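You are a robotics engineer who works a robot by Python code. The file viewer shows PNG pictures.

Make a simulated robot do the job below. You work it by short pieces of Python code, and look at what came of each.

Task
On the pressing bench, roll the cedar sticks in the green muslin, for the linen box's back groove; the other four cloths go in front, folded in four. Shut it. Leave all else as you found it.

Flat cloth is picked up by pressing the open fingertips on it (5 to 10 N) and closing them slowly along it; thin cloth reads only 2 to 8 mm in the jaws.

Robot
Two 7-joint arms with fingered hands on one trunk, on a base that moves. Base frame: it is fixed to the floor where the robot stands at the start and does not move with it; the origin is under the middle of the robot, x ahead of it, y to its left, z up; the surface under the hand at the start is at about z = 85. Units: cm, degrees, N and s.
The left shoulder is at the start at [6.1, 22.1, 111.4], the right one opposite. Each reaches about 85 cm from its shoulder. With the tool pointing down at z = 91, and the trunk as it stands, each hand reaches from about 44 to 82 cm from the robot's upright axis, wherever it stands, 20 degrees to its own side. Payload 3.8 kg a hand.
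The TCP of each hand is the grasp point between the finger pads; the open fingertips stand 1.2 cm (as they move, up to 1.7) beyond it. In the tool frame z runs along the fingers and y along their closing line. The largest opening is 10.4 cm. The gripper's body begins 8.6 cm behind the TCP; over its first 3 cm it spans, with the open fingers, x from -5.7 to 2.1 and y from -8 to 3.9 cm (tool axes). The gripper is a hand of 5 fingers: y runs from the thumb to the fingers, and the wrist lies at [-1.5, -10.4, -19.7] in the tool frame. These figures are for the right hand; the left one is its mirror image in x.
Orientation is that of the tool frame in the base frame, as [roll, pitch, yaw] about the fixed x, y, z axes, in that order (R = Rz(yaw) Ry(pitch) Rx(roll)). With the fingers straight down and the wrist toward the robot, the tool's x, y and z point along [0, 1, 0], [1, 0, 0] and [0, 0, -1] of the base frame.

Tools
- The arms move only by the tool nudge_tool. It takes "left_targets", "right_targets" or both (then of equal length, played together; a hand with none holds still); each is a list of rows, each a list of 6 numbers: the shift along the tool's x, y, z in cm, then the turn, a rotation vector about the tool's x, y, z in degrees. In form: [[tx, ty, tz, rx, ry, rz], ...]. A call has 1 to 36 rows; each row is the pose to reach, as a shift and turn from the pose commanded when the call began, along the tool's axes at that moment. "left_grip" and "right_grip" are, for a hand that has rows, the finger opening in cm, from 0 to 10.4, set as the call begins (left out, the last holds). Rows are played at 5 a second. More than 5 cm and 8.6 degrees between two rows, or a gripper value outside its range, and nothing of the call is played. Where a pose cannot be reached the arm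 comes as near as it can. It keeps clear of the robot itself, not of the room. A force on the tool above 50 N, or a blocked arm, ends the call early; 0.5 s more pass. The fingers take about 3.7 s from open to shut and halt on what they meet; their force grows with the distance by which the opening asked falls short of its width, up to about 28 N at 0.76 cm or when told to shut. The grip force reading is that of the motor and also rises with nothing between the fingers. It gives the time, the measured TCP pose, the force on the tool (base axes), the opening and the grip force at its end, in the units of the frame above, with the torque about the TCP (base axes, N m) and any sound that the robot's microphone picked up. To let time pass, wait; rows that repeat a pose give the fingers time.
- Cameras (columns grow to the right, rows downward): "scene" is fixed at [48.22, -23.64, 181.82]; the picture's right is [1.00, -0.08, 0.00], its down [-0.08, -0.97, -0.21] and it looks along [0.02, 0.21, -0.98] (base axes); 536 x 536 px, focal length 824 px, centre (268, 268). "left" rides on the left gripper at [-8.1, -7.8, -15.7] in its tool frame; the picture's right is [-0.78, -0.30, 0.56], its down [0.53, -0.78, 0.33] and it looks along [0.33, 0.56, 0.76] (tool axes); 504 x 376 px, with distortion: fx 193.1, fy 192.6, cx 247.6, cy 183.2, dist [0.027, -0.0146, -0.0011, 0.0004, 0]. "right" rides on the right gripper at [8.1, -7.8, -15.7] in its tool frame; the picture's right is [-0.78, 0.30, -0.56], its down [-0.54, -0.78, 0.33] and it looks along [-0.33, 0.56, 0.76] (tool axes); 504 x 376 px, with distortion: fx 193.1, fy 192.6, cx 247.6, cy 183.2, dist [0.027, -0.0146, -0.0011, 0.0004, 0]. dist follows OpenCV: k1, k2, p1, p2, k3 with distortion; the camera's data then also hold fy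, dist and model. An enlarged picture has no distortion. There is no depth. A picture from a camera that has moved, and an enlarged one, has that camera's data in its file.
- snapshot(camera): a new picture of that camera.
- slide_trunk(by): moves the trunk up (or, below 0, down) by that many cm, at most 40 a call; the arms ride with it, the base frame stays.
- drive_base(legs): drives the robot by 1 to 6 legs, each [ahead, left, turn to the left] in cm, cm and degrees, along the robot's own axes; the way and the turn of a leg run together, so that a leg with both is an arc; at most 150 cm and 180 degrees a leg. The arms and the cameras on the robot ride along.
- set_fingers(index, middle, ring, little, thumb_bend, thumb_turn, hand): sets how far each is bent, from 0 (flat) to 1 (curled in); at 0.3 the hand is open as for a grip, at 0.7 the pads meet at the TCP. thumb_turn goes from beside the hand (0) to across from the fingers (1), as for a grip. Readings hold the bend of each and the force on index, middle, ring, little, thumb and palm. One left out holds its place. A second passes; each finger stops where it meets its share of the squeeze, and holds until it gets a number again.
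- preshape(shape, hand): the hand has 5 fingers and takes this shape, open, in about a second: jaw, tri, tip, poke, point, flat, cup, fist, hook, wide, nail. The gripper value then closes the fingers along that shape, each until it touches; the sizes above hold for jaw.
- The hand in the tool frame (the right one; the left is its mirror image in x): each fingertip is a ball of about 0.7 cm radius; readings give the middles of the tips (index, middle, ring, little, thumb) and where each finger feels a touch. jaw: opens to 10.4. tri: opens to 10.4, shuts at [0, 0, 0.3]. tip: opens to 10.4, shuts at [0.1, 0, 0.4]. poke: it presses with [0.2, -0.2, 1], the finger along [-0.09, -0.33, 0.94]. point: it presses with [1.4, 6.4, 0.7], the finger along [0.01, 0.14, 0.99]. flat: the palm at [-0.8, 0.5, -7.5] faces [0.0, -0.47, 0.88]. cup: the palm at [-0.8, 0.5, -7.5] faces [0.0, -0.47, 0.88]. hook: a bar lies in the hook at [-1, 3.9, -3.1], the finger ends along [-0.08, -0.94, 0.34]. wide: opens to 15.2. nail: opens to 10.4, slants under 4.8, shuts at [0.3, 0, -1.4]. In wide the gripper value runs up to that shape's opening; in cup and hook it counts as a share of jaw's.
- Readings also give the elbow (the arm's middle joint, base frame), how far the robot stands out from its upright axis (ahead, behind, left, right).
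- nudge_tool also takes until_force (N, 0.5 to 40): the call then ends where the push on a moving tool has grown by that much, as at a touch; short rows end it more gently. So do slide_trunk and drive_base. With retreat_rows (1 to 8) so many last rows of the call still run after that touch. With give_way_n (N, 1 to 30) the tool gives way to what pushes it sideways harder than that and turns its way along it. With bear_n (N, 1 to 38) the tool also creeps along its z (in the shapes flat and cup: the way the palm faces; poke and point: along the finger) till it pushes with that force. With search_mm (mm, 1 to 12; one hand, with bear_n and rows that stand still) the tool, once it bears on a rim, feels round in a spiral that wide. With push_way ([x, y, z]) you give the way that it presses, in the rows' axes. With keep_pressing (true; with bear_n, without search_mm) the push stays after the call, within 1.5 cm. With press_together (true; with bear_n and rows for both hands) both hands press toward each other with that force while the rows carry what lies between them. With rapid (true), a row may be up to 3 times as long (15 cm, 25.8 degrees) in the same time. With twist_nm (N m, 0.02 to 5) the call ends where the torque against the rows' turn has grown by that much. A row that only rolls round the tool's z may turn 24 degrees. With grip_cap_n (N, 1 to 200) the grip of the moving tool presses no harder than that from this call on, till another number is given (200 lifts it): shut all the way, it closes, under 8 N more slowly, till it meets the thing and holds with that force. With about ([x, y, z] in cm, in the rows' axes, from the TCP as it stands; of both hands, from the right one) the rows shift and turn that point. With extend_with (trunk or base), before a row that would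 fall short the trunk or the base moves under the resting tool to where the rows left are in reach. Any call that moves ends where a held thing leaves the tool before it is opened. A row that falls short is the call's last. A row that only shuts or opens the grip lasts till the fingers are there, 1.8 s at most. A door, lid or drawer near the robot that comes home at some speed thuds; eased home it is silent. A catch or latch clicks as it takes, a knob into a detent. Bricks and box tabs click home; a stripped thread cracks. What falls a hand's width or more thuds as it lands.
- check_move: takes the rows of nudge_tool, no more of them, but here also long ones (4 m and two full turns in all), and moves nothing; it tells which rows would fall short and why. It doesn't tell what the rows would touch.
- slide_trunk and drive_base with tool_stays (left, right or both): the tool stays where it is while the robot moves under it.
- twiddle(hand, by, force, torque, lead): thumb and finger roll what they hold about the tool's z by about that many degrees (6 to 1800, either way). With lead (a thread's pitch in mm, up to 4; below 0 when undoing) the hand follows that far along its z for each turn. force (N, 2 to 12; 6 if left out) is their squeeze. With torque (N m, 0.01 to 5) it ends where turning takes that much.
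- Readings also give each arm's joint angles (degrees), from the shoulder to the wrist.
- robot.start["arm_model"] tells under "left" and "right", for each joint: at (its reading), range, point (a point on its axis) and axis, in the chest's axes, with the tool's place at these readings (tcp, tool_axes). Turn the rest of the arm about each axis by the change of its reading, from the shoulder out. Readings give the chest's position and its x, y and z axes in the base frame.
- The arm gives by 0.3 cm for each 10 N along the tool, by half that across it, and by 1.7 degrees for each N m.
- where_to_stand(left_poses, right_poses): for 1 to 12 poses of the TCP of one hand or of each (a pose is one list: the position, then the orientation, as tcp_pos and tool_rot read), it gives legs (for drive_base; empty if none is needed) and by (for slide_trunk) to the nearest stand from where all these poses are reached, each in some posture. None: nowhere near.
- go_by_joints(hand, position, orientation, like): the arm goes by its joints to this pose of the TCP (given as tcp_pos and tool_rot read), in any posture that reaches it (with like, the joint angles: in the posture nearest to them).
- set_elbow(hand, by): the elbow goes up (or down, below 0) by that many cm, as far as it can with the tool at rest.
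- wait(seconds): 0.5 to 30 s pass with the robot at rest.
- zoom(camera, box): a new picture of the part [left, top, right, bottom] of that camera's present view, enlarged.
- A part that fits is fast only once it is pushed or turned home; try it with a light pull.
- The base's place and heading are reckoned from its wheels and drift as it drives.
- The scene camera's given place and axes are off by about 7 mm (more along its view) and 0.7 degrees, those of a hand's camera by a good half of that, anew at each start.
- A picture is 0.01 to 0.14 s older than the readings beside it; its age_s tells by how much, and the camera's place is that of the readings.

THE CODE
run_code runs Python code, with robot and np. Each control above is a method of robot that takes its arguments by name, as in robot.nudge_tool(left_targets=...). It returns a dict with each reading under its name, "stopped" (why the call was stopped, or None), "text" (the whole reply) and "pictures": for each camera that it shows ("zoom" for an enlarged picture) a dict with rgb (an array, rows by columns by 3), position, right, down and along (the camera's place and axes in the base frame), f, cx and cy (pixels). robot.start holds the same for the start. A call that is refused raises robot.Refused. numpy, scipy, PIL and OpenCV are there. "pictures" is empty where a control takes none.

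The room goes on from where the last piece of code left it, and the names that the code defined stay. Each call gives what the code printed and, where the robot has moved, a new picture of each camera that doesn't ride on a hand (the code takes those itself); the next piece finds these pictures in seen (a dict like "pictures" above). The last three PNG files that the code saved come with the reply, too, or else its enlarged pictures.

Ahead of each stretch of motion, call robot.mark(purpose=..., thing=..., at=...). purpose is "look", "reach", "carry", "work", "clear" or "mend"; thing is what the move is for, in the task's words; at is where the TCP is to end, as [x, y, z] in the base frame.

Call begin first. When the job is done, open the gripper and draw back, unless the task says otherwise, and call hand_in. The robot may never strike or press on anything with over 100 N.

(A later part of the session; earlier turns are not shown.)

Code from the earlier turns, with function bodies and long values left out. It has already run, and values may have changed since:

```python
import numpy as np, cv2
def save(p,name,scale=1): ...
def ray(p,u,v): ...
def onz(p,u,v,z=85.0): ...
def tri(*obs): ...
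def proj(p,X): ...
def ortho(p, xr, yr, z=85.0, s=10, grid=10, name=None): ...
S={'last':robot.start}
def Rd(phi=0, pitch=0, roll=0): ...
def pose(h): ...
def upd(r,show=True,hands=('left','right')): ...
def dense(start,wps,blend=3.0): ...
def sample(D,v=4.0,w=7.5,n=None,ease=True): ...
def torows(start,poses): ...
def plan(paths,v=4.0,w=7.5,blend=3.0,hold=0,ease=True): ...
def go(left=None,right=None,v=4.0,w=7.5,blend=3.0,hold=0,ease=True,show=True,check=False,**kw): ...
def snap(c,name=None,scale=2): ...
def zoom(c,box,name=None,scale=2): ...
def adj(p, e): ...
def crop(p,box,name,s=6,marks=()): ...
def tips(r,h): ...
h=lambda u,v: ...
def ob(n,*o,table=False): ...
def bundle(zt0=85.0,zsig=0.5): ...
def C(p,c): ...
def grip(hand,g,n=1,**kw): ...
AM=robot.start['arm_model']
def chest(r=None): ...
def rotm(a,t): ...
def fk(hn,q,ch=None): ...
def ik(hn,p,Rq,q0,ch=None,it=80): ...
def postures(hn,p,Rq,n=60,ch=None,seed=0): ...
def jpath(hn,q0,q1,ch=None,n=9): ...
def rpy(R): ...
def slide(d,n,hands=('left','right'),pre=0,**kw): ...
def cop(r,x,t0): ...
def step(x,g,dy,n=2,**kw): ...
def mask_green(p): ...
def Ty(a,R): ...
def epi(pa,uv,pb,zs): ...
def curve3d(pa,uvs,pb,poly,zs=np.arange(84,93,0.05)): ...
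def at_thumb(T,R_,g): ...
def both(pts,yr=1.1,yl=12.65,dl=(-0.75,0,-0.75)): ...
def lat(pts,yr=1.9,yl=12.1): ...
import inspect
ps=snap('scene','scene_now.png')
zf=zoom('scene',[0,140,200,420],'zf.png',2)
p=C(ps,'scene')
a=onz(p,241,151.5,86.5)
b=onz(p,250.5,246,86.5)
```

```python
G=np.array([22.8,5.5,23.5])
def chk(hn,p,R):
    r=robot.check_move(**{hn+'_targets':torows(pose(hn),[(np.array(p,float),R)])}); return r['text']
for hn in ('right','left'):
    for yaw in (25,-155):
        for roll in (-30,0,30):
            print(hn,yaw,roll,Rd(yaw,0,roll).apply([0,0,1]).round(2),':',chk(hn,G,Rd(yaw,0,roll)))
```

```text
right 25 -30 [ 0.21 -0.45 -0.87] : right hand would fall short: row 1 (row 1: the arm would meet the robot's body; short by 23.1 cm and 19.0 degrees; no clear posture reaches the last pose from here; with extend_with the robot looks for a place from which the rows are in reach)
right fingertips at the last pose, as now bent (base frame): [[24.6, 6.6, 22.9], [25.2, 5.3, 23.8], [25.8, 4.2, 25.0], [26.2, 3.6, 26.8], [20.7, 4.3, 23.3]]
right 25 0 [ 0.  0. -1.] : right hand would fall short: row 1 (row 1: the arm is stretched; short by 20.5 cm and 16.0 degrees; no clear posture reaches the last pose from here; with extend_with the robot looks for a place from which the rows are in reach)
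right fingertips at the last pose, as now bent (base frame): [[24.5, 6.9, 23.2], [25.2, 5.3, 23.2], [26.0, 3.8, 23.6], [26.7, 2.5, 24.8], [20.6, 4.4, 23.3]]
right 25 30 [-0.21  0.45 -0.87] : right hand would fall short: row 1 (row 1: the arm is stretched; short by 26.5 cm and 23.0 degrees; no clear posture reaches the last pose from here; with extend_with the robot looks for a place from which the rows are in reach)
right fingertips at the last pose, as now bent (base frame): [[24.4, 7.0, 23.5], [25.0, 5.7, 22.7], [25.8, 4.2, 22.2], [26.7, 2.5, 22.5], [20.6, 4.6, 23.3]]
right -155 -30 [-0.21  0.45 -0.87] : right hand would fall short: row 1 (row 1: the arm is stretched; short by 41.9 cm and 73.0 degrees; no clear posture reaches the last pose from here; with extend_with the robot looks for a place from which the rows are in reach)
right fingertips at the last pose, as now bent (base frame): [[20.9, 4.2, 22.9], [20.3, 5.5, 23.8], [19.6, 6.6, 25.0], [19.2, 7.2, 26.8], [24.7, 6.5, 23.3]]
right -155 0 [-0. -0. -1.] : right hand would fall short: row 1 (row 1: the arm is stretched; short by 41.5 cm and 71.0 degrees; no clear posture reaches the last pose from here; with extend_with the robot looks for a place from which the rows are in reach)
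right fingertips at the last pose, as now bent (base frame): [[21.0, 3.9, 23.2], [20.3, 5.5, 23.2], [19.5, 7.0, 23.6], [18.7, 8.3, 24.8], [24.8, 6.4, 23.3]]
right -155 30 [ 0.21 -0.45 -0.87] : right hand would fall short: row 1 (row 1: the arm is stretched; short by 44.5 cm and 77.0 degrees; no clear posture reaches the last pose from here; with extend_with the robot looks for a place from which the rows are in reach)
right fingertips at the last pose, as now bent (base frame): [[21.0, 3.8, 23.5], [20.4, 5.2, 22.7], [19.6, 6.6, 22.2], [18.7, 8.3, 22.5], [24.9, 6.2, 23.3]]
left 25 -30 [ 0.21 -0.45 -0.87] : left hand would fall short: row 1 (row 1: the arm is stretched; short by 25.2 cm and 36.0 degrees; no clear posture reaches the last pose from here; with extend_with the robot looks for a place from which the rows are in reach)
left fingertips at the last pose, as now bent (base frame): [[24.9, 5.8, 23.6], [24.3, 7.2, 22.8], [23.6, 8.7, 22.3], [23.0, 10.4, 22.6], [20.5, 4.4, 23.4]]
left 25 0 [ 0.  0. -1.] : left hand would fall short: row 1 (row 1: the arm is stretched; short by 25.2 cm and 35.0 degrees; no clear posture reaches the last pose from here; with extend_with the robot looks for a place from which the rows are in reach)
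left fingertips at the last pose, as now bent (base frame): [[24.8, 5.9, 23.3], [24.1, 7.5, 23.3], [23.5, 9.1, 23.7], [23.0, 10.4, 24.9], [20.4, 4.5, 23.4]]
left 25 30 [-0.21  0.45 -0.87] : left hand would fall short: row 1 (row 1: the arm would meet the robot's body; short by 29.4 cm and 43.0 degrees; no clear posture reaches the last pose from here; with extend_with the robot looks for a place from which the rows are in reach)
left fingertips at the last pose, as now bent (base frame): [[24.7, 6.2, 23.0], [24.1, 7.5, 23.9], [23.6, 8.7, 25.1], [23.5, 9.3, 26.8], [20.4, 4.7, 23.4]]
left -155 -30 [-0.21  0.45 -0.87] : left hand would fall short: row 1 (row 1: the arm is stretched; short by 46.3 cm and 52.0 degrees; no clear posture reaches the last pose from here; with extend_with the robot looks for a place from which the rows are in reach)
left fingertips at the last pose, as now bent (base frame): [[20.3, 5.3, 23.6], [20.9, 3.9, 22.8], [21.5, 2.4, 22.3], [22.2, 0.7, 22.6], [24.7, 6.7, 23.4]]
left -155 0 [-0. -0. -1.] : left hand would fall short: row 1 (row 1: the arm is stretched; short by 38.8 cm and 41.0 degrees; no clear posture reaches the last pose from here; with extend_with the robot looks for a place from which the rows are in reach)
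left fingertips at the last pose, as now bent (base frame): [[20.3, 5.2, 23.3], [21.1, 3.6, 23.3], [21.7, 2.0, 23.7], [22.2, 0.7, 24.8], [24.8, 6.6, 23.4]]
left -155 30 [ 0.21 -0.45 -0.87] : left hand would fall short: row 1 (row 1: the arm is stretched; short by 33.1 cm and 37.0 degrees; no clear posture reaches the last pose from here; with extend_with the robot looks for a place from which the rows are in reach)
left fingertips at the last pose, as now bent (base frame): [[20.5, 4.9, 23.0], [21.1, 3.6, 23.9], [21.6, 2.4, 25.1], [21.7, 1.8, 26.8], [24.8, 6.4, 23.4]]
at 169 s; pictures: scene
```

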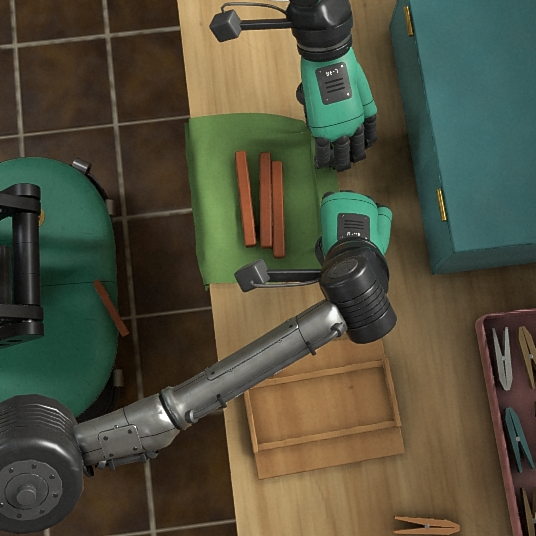

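```python
def wts(hn,p,R):
    try:
        r=robot.where_to_stand(**{hn+'_poses':[[float(x) for x in p]+[float(x) for x in R.as_euler('xyz',degrees=True)]]})
        return r['text']
    except Exception as e: return 'ERR '+str(e)
for z in (23.5,1.3):
  for hn in ('right',):
    for yaw,pitch,roll in ((25,0,0),(25,0,30),(25,-30,0),(25,-30,30),(25,-45,0),(-155,0,0),(-155,30,0),(115,0,0)):
        print(z,hn,yaw,pitch,roll,':',wts(hn,[22.8,5.5,z],Rd(yaw,pitch,roll)))
```

```text
23.5 right 25 0 0 : legs: [[-7.5, 7.5, 0.0]]
by: -20.0
23.5 right 25 0 30 : legs: [[-7.5, 7.5, 0.0]]
by: -20.0
23.5 right 25 -30 0 : legs: [[7.5, 22.5, 0.0]]
by: -20.0
23.5 right 25 -30 30 : legs: [[0.0, 15.0, 0.0], [0.0, 0.0, 15.0]]
by: -20.0
23.5 right 25 -45 0 : legs: [[7.5, 22.5, 0.0]]
by: -20.0
23.5 right -155 0 0 : legs: [[15.0, 30.0, 0.0]]
by: -20.0
23.5 right -155 30 0 : legs: None
by: None
23.5 right 115 0 0 : legs: [[0.0, 22.5, 0.0]]
by: -20.0
1.3 right 25 0 0 : legs: None
by: None
1.3 right 25 0 30 : legs: None
by: None
1.3 right 25 -30 0 : legs: None
by: None
1.3 right 25 -30 30 : legs: None
by: None
1.3 right 25 -45 0 : legs: None
by: None
1.3 right -155 0 0 : legs: None
by: None
1.3 right -155 30 0 : legs: None
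by: None
1.3 right 115 0 0 : legs: None
by: None
at 169 s; pictures: scene
```

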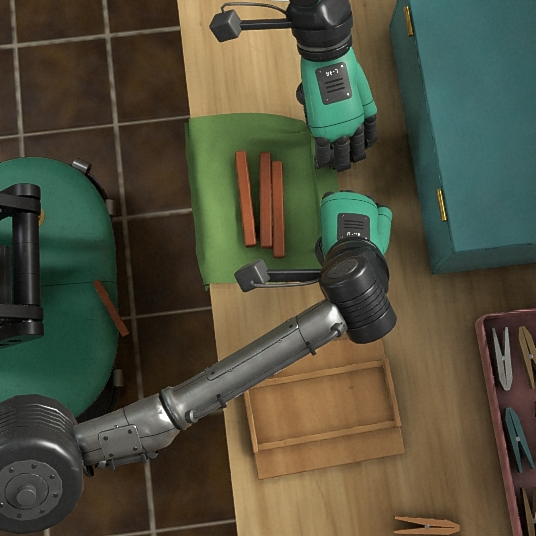

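```python
import time
def wts2(hn,p,R):
    r=robot.where_to_stand(**{hn+'_poses':[[float(x) for x in p]+[float(x) for x in R.as_euler('xyz',degrees=True)]]})
    return r['legs'],r['by']
t0=time.time()
for z in (23.5,26,29,33):
  for P in ((24.3,2.2),):
    for yaw,pitch,roll in ((25,0,0),(25,0,30),(25,-20,0),(25,-20,30),(25,-45,0),(25,-45,30),(25,0,60),(115,0,0),(115,30,0),(70,0,0)):
        print(z,P,yaw,pitch,roll,':',wts2('right',[P[0],P[1],z],Rd(yaw,pitch,roll)))
print(time.time()-t0)
```

```text
23.5 (24.3, 2.2) 25 0 0 : ([[-7.5, 7.5, 0.0]], -20.0)
23.5 (24.3, 2.2) 25 0 30 : ([[-7.5, 0.0, 0.0]], -20.0)
23.5 (24.3, 2.2) 25 -20 0 : ([[0.0, 15.0, 0.0]], -20.0)
23.5 (24.3, 2.2) 25 -20 30 : ([[-7.5, 0.0, 0.0], [0.0, 0.0, 15.0]], -20.0)
23.5 (24.3, 2.2) 25 -45 0 : ([[15.0, 22.5, 0.0]], -20.0)
23.5 (24.3, 2.2) 25 -45 30 : ([[15.0, 22.5, 0.0]], -20.0)
23.5 (24.3, 2.2) 25 0 60 : (None, None)
23.5 (24.3, 2.2) 115 0 0 : ([[0.0, 15.0, 0.0]], -20.0)
23.5 (24.3, 2.2) 115 30 0 : (None, None)
23.5 (24.3, 2.2) 70 0 0 : ([[-7.5, 0.0, 0.0], [0.0, 0.0, 15.0]], -20.0)
26 (24.3, 2.2) 25 0 0 : ([[-7.5, 0.0, 0.0], [0.0, 0.0, 15.0]], -20.0)
26 (24.3, 2.2) 25 0 30 : ([[-7.5, 0.0, 0.0]], -20.0)
26 (24.3, 2.2) 25 -20 0 : ([[0.0, 15.0, 0.0]], -20.0)
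26 (24.3, 2.2) 25 -20 30 : ([[-7.5, 0.0, 0.0], [0.0, 0.0, 15.0]], -20.0)
26 (24.3, 2.2) 25 -45 0 : ([[15.0, 22.5, 0.0]], -20.0)
26 (24.3, 2.2) 25 -45 30 : ([[15.0, 22.5, 0.0]], -20.0)
26 (24.3, 2.2) 25 0 60 : (None, None)
26 (24.3, 2.2) 115 0 0 : ([[-7.5, 0.0, 0.0], [0.0, 0.0, 30.0]], -20.0)
26 (24.3, 2.2) 115 30 0 : ([[0.0, -30.0, 0.0], [0.0, 0.0, 60.0]], -20.0)
26 (24.3, 2.2) 70 0 0 : ([[-7.5, 0.0, 0.0], [0.0, 0.0, 15.0]], -20.0)
29 (24.3, 2.2) 25 0 0 : ([[-7.5, 0.0, 0.0]], -20.0)
29 (24.3, 2.2) 25 0 30 : ([], -20.0)
29 (24.3, 2.2) 25 -20 0 : ([], -20.0)
29 (24.3, 2.2) 25 -20 30 : ([[0.0, 7.5, 0.0]], -20.0)
29 (24.3, 2.2) 25 -45 0 : ([[0.0, 7.5, 0.0]], -20.0)
29 (24.3, 2.2) 25 -45 30 : ([[7.5, 15.0, 0.0]], -20.0)
29 (24.3, 2.2) 25 0 60 : ([[-7.5, -15.0, 0.0], [0.0, 0.0, 30.0]], -20.0)
29 (24.3, 2.2) 115 0 0 : ([], -20.0)
29 (24.3, 2.2) 115 30 0 : ([[0.0, 0.0, 15.0]], -20.0)
29 (24.3, 2.2) 70 0 0 : ([], -20.0)
33 (24.3, 2.2) 25 0 0 : ([[0.0, 7.5, 0.0]], -20.0)
33 (24.3, 2.2) 25 0 30 : ([], -20.0)
33 (24.3, 2.2) 25 -20 0 : ([], -20.0)
33 (24.3, 2.2) 25 -20 30 : ([], -20.0)
33 (24.3, 2.2) 25 -45 0 : ([], -20.0)
33 (24.3, 2.2) 25 -45 30 : ([], -20.0)
33 (24.3, 2.2) 25 0 60 : ([], -20.0)
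33 (24.3, 2.2) 115 0 0 : ([], -20.0)
33 (24.3, 2.2) 115 30 0 : ([[0.0, 0.0, 15.0]], -20.0)
33 (24.3, 2.2) 70 0 0 : ([], -20.0)
3.8906586170196533
at 169 s; pictures: scene
```

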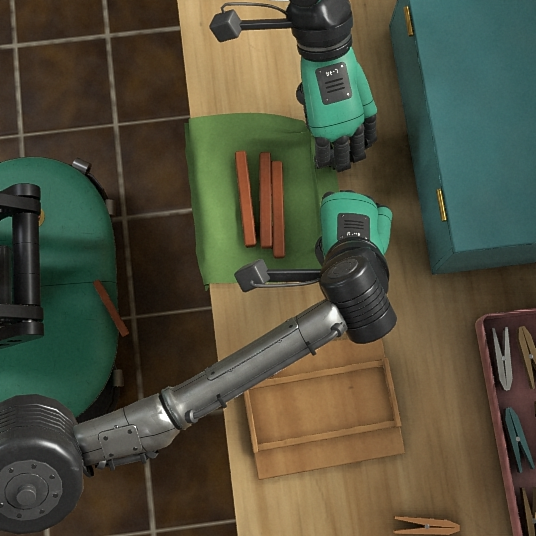

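```python
wr=[([58.5,0,93],Rd(80)),([44,-4,96],Rd(70)),([32,-7,90],Rd(55,-10,8)),([31,-6,62],Rd(40,-10,15))]
wl=[([57.5,14,93],Rd(-78)),([54,22,102],Rd(-60)),([52,27,112],Rd(-40)),([51,30,121],Rd(-25,20))]
go(left=wl,right=wr,check=True)
q=np.array(S['last']['right_joint angles'])
for p_,R_ in wr:
    q,e=ik('right',p_,R_,q); print(q.round(),round(e,2),fk('right',q)[2][[0,3,5]].round(1).tolist())
q=np.array(S['last']['left_joint angles'])
for p_,R_ in wl:
    q,e=ik('left',p_,R_,q); print(q.round(),round(e,2),fk('left',q)[2][[0,3,5]].round(1).tolist())
```

```text
17 rows: every row is in reach
left fingertips at the last pose, as now bent (base frame): [[52.8, 28.4, 121.5], [53.5, 30.0, 121.5], [54.2, 31.5, 121.9], [54.5, 32.9, 123.1], [49.1, 30.8, 120.0]]
right fingertips at the last pose, as now bent (base frame): [[32.2, -4.1, 61.5], [33.2, -5.5, 61.0], [34.4, -6.7, 61.0], [35.7, -7.9, 61.7], [29.2, -7.5, 62.2]]
[ 67.  30. -52.  68.  88. -78. -53.] 0.01 [[3.8, -3.5, 119.0], [28.0, -23.0, 108.1], [58.2, -10.5, 112.7]]
[ 51.  60. -44. 115.  90. -70. -27.] 0.0 [[3.8, -3.5, 119.0], [16.9, -34.8, 109.1], [41.8, -14.3, 115.7]]
[ 36.  81. -46. 135.  83. -59.  -3.] 0.0 [[3.8, -3.5, 119.0], [9.0, -38.9, 114.3], [31.5, -15.1, 110.8]]
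[ 20.  56. -63.  98.  62. -30.  -2.] 0.0 [[3.8, -3.5, 119.0], [9.7, -33.2, 101.4], [29.8, -15.5, 82.2]]
[ 79.  26. -74.  70.  96. -64. -41.] 0.01 [[3.8, 26.9, 119.0], [30.3, 44.1, 111.9], [56.8, 24.5, 112.7]]
[ 85.  47. -72.  95.  92. -65. -15.] 0.0 [[3.8, 26.9, 119.0], [25.7, 53.1, 115.8], [50.1, 31.8, 121.7]]
[ 95.  55. -69. 104.  89. -74.   9.] 0.0 [[3.8, 26.9, 119.0], [22.8, 56.2, 120.0], [45.0, 34.9, 131.7]]
[ 98.  68. -62. 118.  80. -65.  28.] 0.0 [[3.8, 26.9, 119.0], [16.9, 60.0, 120.9], [36.6, 38.4, 136.0]]
at 169 s; pictures: scene
```

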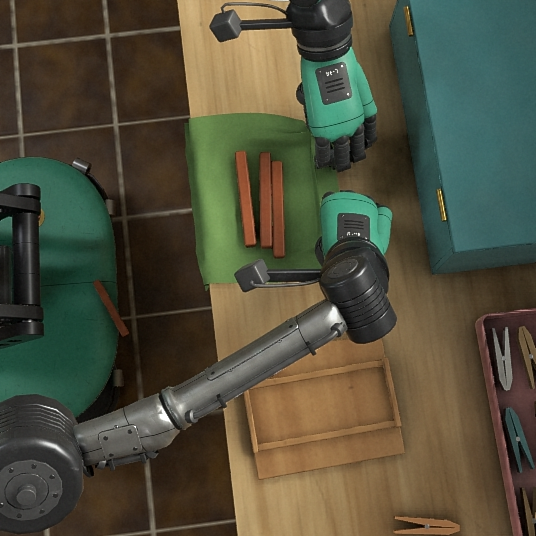

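```python
robot.mark(purpose='mend',thing='fallen cedar stick',at=[31,-6,62])
wl=[([57.5,14,93],Rd(-78)),([54,22,100],Rd(-60)),([52,26,104],Rd(-45))]
r=go(left=wl,right=wr,v=3.5)
pr=snap('right','pr.png'); ps=snap('scene','ps.png')
print(r['right_joint angles'],r['right_elbow'],r['left_elbow'],r['chest position'])
```

```text
t 169.3 stopped: stopped in row 2 (left hand): the held thing left the tool; the commanded pose is now the measured one
  left [57.97 13.35 87.39] [179.9  -0.1  11.7] F [ 0.3 -0.3  0.2] gap 2.97 gf 0.0 ff [0.0, 0.0, 0.0, 0.0, 0.0, 0.0]
  right [58.74  0.4  89.29] [-179.8    0.2  169.8] F [-0.2  0.1  0.2] gap 3.05 gf 0.1 ff [0.0, 0.0, 0.0, 0.0, 0.0, 0.1]
  >> left joints allow a turn about the tool's z of: [30.0, -160.0]
  >> right joints allow a turn about the tool's z of: [190.0, -40.0]
  >> stopped in row 2 (left hand): the held thing left the tool; the commanded pose is now the measured one
[64.9, 28.5, -52.4, 65.5, 86.6, -74.9, -56.1] [27.8, -22.22, 106.9] [30.2, 42.5, 109.59] [-0.18, 11.68, 119.37]
at 169 s; pictures: scene, pr.png, ps.png
```

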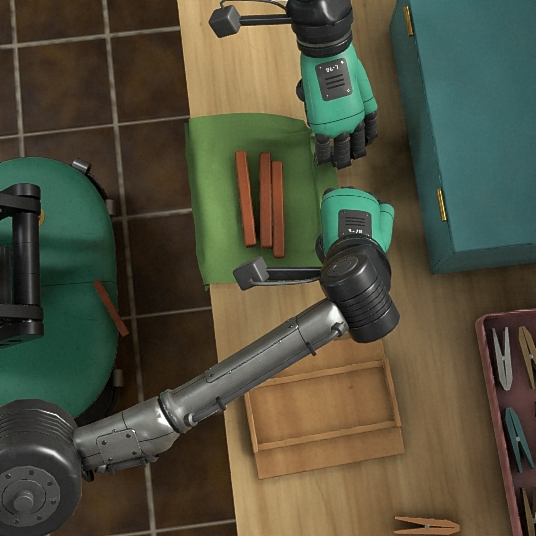

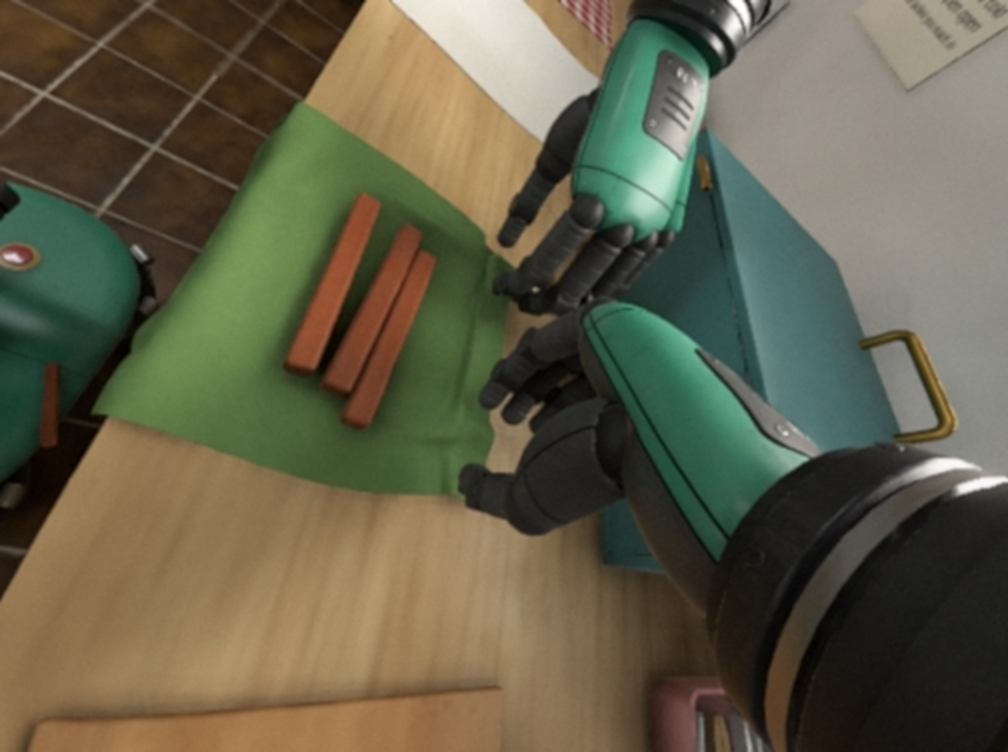

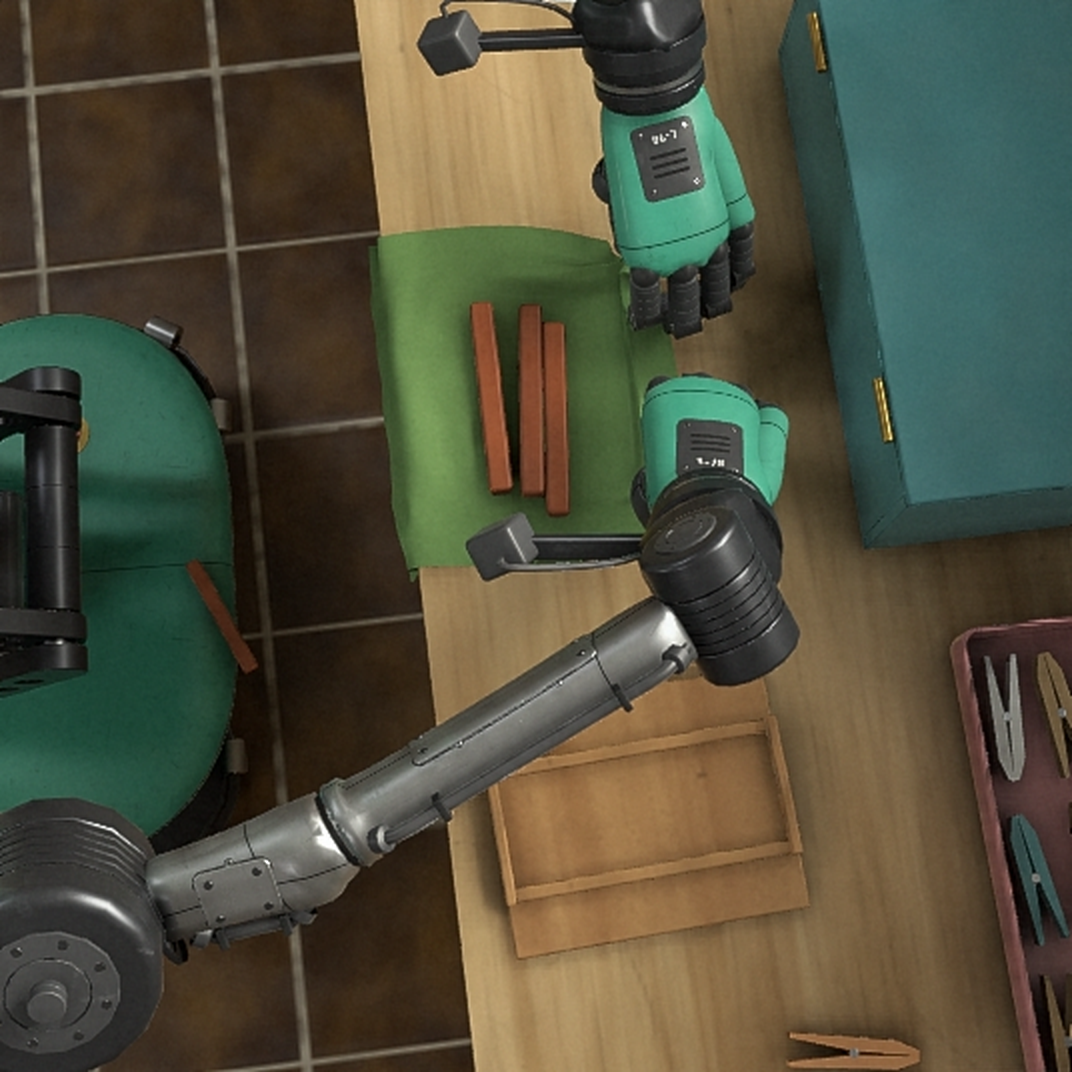

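```python
pr_a=pr
print(tri((C(pr_a,'right'),26,183),(C(ps,'scene'),96.5,281.5)),tri((C(pr_a,'right'),24.5,222),(C(ps,'scene'),125,334)))
r=go(left=wl,right=wr,v=3.5)
pr=snap('right','pr.png'); ps=snap('scene','ps.png')
print(r['right_joint angles'],r['right_elbow'],r['left_elbow'],r['chest position'])
```

```text
(array([19.5 , 12.23, 22.26]), [0.02, 0.02]) (array([24.4 ,  1.65, 20.5 ]), [0.06, 0.06])
t 173.7 stopped: None
  left [ 51.97  25.98 104.03] [-179.9    0.1   44.9] F [ 0.5 -0.1 -0.2] gap 2.97 gf 0.1 ff [0.1, 0.1, 0.0, 0.1, 0.1, 0.0]
  right [31.   -6.01 62.  ] [-169.8  -14.7  127.5] F [-0.1 -0.1  0.1] gap 3.05 gf 0.1 ff [0.0, 0.0, 0.0, 0.0, 0.1, 0.0]
  >> left joints allow a turn about the tool's z of: [150.0, -190.0]
  >> right joints allow a turn about the tool's z of: [160.0, -160.0]
[19.2, 56.0, -62.5, 97.8, 61.8, -30.7, -2.5] [9.5, -33.12, 101.29] [22.31, 56.52, 116.49] [-0.16, 11.68, 119.37]
at 174 s; pictures: scene, pr.png, ps.png
```

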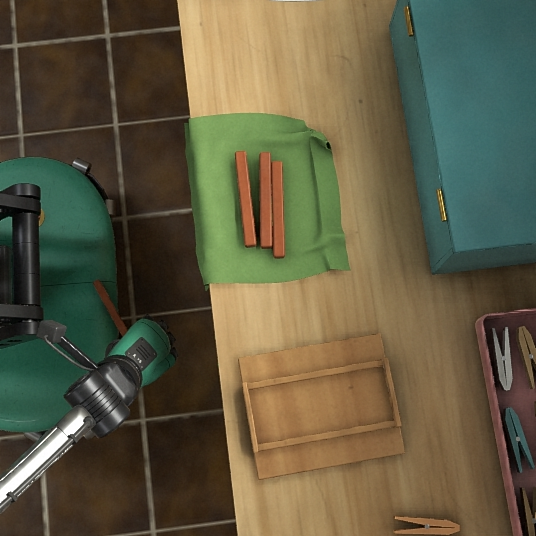

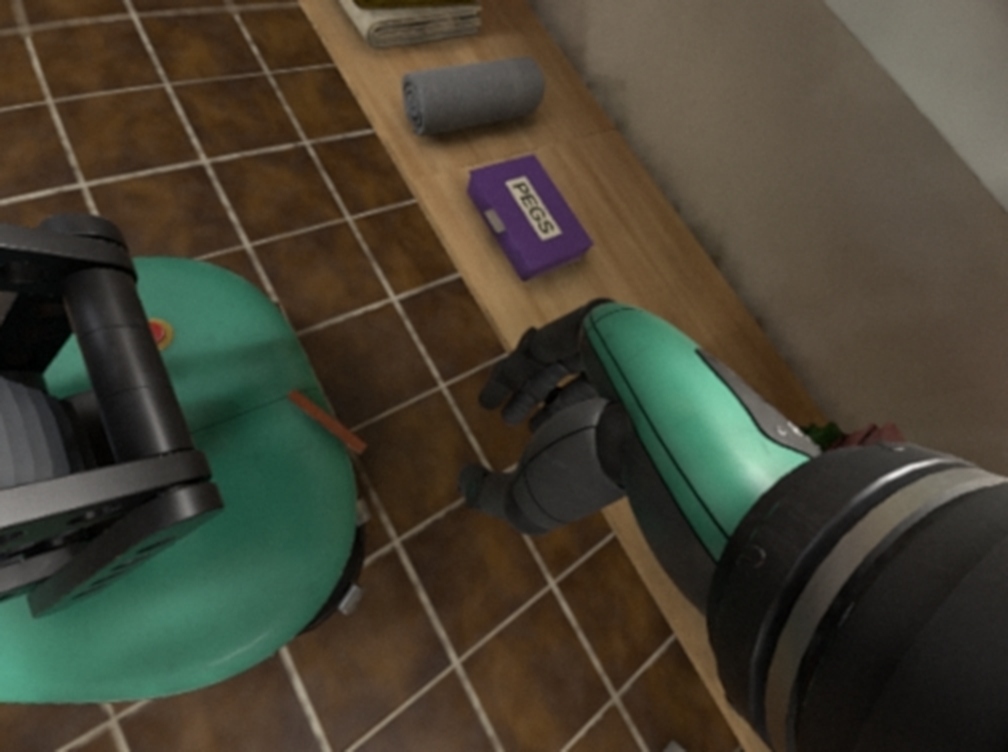

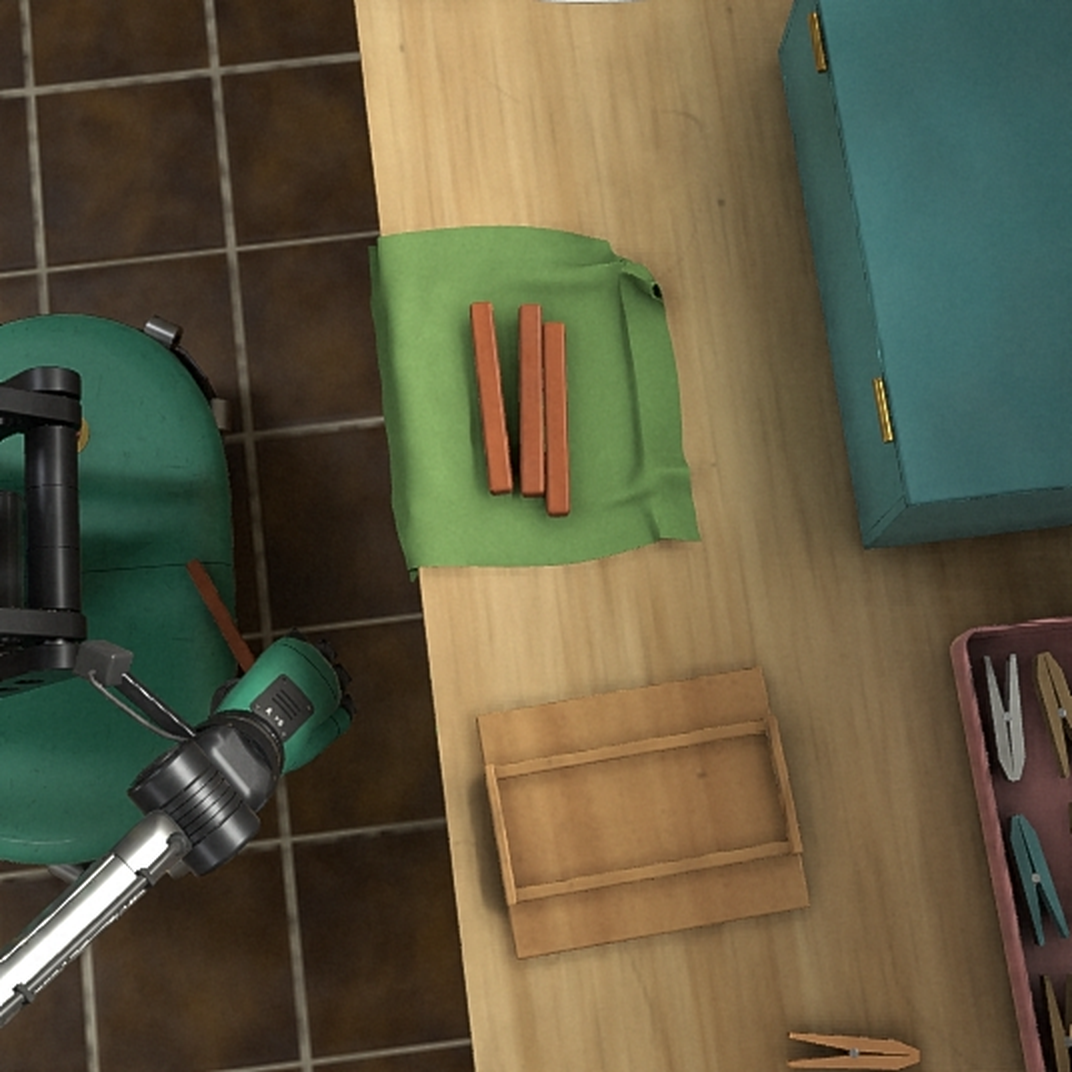

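```python
pr_b=pr; ps_b=ps
zr=zoom('right',[125,170,205,250],'zr.png',2)
print(zr['rgb'].shape)
print('ends',tri((C(pr,'right'),145.5,196.5),(C(ps,'scene'),96.5,281.5)),tri((C(pr,'right'),181,225),(C(pr_a,'right'),24.5,222)))
print('knee',tri((C(pr,'right'),104,245),(C(ps,'scene'),42,330)),tri((C(pr,'right'),45,112),(C(ps,'scene'),30,186)))
```

```text
(376, 504, 3)
ends (array([20.9 , 10.53, 29.26]), [0.2, 0.2]) (array([25.83,  0.97, 25.12]), [0.23, 0.23])
knee (array([14.11,  0.25, 43.69]), [0.44, 0.44]) (array([13.37, 24.45, 46.29]), [0.3, 0.3])
at 174 s; pictures: zr.png
```

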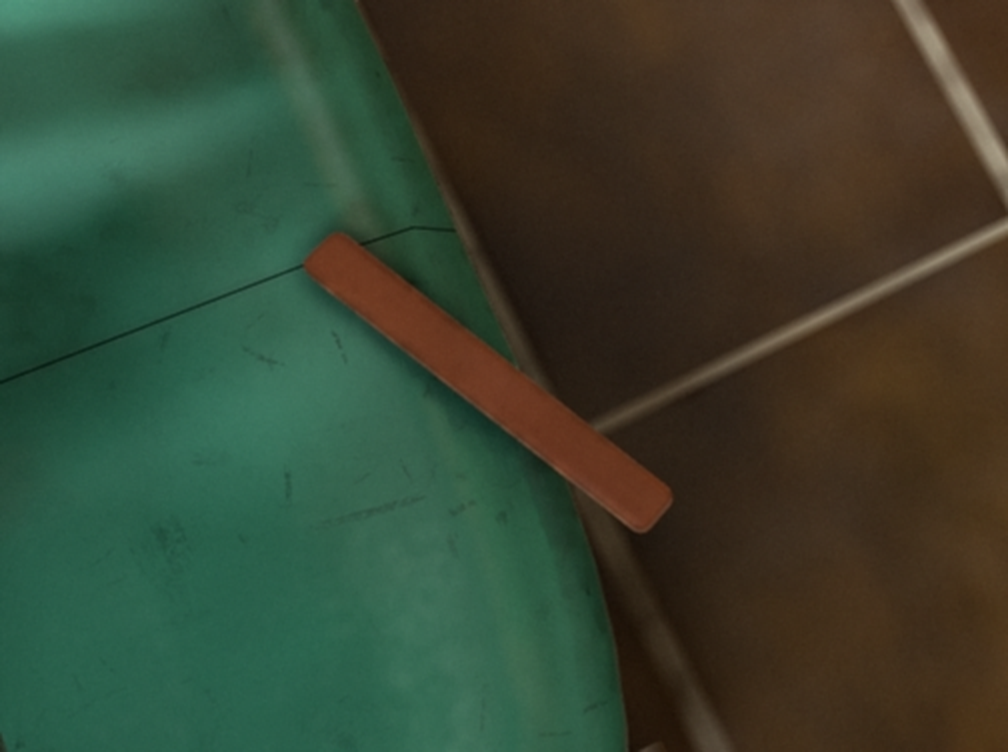

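```python
p=C(zr,'right')
for z in (20,22,24,26,28,30):
    a=onz(p,161,124,z); b=onz(p,329.5,257.5,z); 
    a2=onz(C(zf,'scene'),185,269.5,z); b2=onz(C(zf,'scene'),241,372.3,z)
    print(z,a.round(1),b.round(1),np.linalg.norm(a-b).round(2),'|',a2.round(1),b2.round(1),np.linalg.norm(a2-b2).round(2))
print(p['position'])
```

```text
20 [20.4 13.4 20. ] [26.2  1.4 20. ] 13.35 | [19.1 12.9 20. ] [24.5  1.7 20. ] 12.44
22 [20.5 12.7 22. ] [26.1  1.1 22. ] 12.91 | [19.5 12.4 22. ] [24.8  1.4 22. ] 12.29
24 [20.7 12.1 24. ] [26.1  0.9 24. ] 12.47 | [19.8 12.  24. ] [25.1  1.  24. ] 12.13
26 [20.8 11.5 26. ] [26.1  0.6 26. ] 12.03 | [20.2 11.5 26. ] [25.4  0.7 26. ] 11.98
28 [21.  10.8 28. ] [26.   0.4 28. ] 11.59 | [20.6 11.1 28. ] [25.6  0.4 28. ] 11.82
30 [21.1 10.2 30. ] [26.   0.1 30. ] 11.16 | [20.9 10.6 30. ] [25.9  0.1 30. ] 11.67
[25.13 -6.16 80.75]
at 174 s; pictures: none, as the robot has not moved
```

```python
robot.mark(purpose='mend',thing='fallen cedar stick',at=[31,-6,42])
r=upd(robot.slide_trunk(by=-20,tool_stays='left'))
print(r['right_joint angles'],r['right_elbow'],r['left_elbow'],r['chest position'],r['chest axes'],r['trunk travel left (down, up)'])
pr=snap('right','pr.png'); ps=snap('scene','ps.png')
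```

```text
t 177.4 stopped: None
  left [ 51.98  26.   104.13] [180.   -0.1  45. ] F [ 0.5 -0.4  0.1] gap 2.97 gf 0.1 ff [0.0, 0.0, 0.0, 0.0, 0.1, 0.1]
  right [31.06 -6.03 42.08] [-169.4  -14.9  127.4] F [ 0.1 -0.1  0.2] gap 3.05 gf 0.1 ff [0.0, 0.1, 0.0, 0.0, 0.0, 0.1]
[11.8, 63.1, -44.9, 115.2, 47.7, -32.0, 6.6] [11.09, -35.49, 80.59] [32.19, 54.29, 101.3] [8.2, 11.72, 97.24] [[0.9227, 0.0008, -0.3856], [-0.0009, 1.0, 0.0], [0.3856, 0.0004, 0.9227]] [-6.5, 39.1]
at 177 s; pictures: scene, pr.png, ps.png
```

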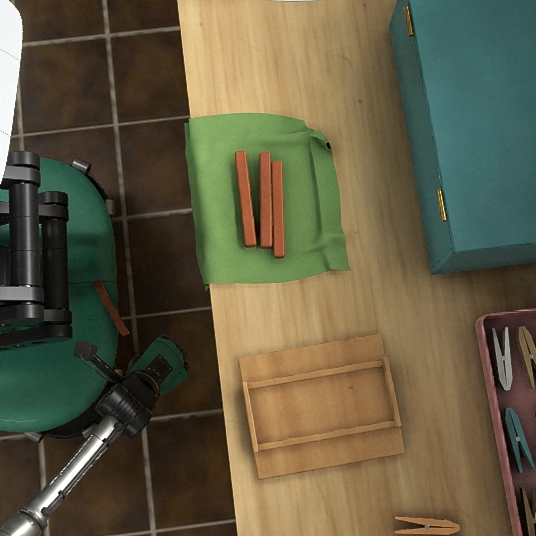

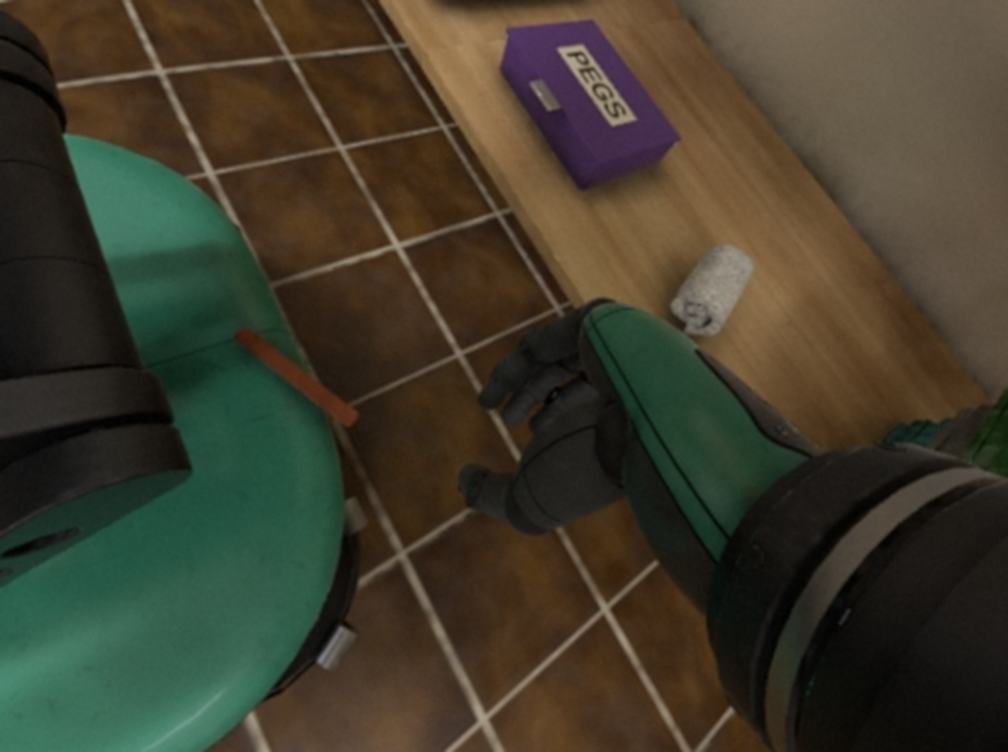

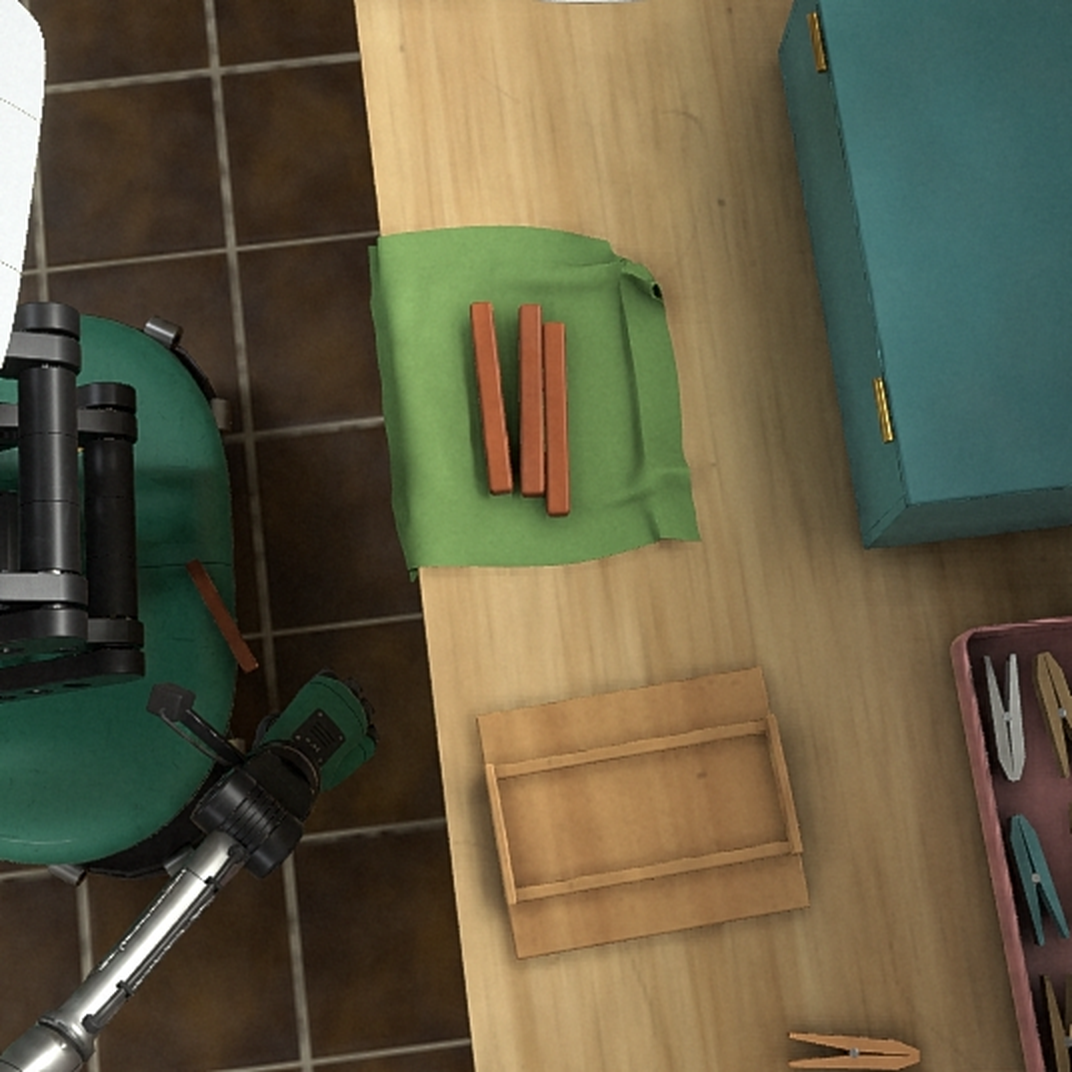

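```python
pr_c=pr
zr2=zoom('right',[105,150,195,230],'zr2.png',2)
import re
def short(hn,p,R):
    t=chk(hn,p,R).split('\n')[0]
    if 'every row is in reach' in t: return 'OK'
    m=re.search(r'row 1: ([^;]*); short by ([\d.]+) cm and ([\d.]+)',t)
    return (m.group(1)[-14:],float(m.group(2)),float(m.group(3))) if m else t
def Rg(yaw,a,b):
    # closing line at yaw; b: lean about the closing line (wrist to the right), a: lean about the stick (wrist forward)
    return Rd(yaw,-a,b)
for a in (0,15,30,45):
    for b in (0,15,30,45):
        print(a,b,short('right',[25.1,2.0,25.8],Rg(26,a,b)))
```

```text
0 0 ("e robot's body", 4.5, 5.0)
0 15 ("e robot's body", 2.4, 2.0)
0 30 ("e robot's body", 2.7, 3.0)
0 45 ("e robot's body", 2.9, 5.0)
15 0 ("e robot's body", 2.8, 3.0)
15 15 ("e robot's body", 3.0, 2.0)
15 30 ("e robot's body", 3.1, 4.0)
15 45 ("e robot's body", 3.5, 7.0)
30 0 ("e robot's body", 3.3, 4.0)
30 15 ("e robot's body", 3.4, 4.0)
30 30 ("e robot's body", 3.6, 6.0)
30 45 ("e robot's body", 3.8, 8.0)
45 0 ("e robot's body", 3.7, 7.0)
45 15 ("e robot's body", 3.7, 7.0)
45 30 ("e robot's body", 3.9, 9.0)
45 45 ("e robot's body", 4.1, 12.0)
at 177 s; pictures: scene, zr2.png
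```

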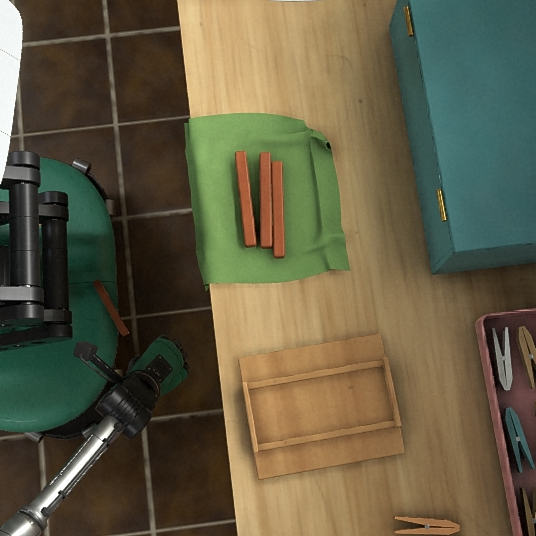

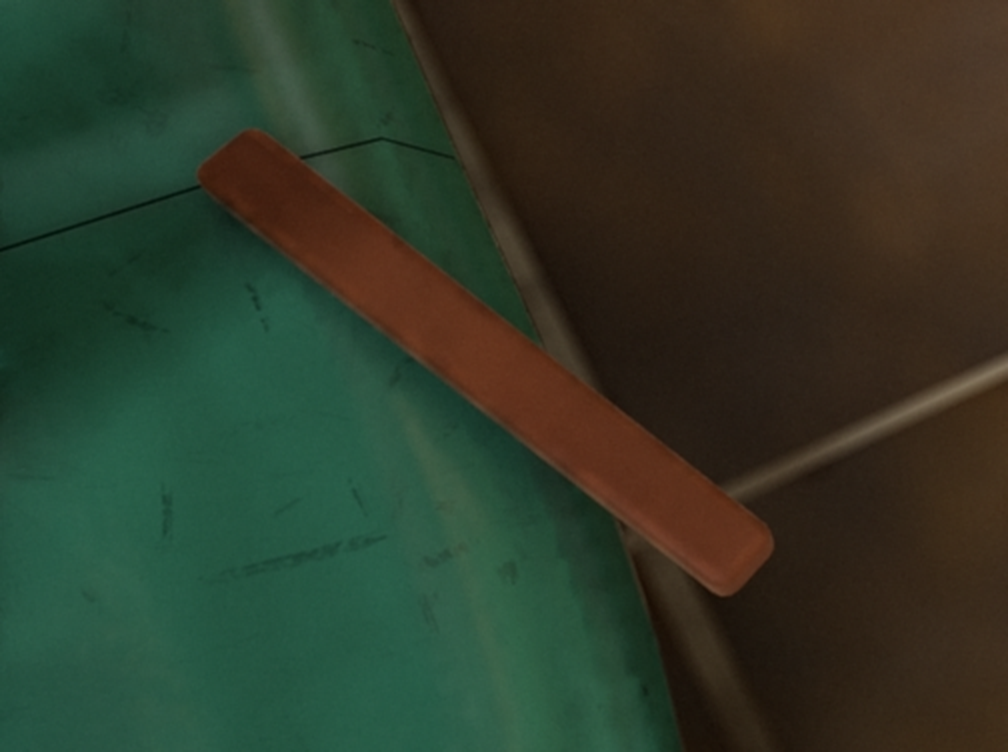

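```python
p=C(zr2,'right')
for z in (24,25,26,27,28):
    a=onz(p,112,76,z); b=onz(p,373.5,283.5,z); print(z,a.round(1),b.round(1),np.linalg.norm(a-b).round(2))
def ok(hn,p,R): return short(hn,p,R)=='OK'
def bis(f,lo,hi,n=6):
    # f(hi) true, f(lo) false
    if not f(hi): return None
    if f(lo): return lo
    for _ in range(n):
        m=(lo+hi)/2
        if f(m): hi=m
        else: lo=m
    return round(hi,2)
R_=Rg(26,5,15)
for y in (8,2,-4):
    print(y,[(x,bis(lambda z:ok('right',[x,y,z],R_),20,34)) for x in (23,25,26,27,28,29,30,31)])
```

```text
24 [20.3 12.6 24. ] [25.9  1.2 24. ] 12.72
25 [20.5 12.1 25. ] [25.8  1.  25. ] 12.38
26 [20.6 11.6 26. ] [25.8  0.8 26. ] 12.03
27 [20.7 11.1 27. ] [25.8  0.6 27. ] 11.69
28 [20.9 10.6 28. ] [25.8  0.4 28. ] 11.34
8 [(23, None), (25, None), (26, 28.31), (27, 28.31), (28, 27.44), (29, 27.44), (30, 27.44), (31, 27.44)]
2 [(23, None), (25, 28.09), (26, 27.88), (27, 27.44), (28, 27.44), (29, 27.44), (30, 27.22), (31, 20)]
-4 [(23, 27.88), (25, 27.44), (26, 27.44), (27, 27.22), (28, 20), (29, 20), (30, 20), (31, 20)]
at 177 s; pictures: scene
```

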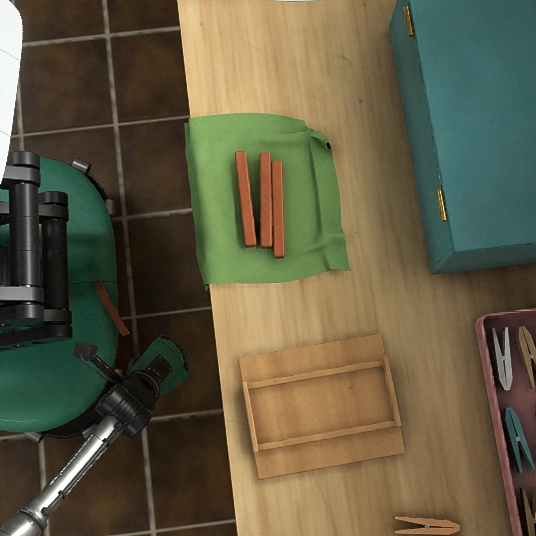

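```python
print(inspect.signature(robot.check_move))
for g in (0,3,7,10.4):
    try:
        f=lambda z: 'every row is in reach' in robot.check_move(right_targets=torows(pose('right'),[(np.array([25.5,1.5,z]),Rg(30,0,15))]),right_grip=g)['text']
        print(g,bis(f,22,32,7))
    except Exception as e: print(g,'ERR',e)
for yaw in (26,36,46,56):
    print(yaw,[(a,b,bis(lambda z:ok('right',[25.0,2.4,z],Rg(yaw,a,b)),24,34,7)) for a in (0,8,15) for b in (0,8,15,25)])
```

```text
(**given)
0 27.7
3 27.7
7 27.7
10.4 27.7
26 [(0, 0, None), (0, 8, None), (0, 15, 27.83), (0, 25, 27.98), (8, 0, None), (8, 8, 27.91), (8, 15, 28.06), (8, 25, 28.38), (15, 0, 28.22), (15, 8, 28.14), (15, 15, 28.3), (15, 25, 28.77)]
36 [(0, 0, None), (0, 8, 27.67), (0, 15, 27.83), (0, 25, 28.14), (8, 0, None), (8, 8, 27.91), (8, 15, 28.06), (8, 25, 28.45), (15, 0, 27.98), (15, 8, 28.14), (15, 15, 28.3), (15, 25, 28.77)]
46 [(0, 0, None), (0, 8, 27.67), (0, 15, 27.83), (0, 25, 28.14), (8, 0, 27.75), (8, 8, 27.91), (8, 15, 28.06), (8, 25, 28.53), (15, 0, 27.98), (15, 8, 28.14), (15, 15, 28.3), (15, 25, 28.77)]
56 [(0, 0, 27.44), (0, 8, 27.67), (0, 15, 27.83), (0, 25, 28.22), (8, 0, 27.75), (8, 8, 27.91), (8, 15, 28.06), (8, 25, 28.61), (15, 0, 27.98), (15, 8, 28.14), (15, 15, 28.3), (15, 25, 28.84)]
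at 177 s; pictures: scene
```

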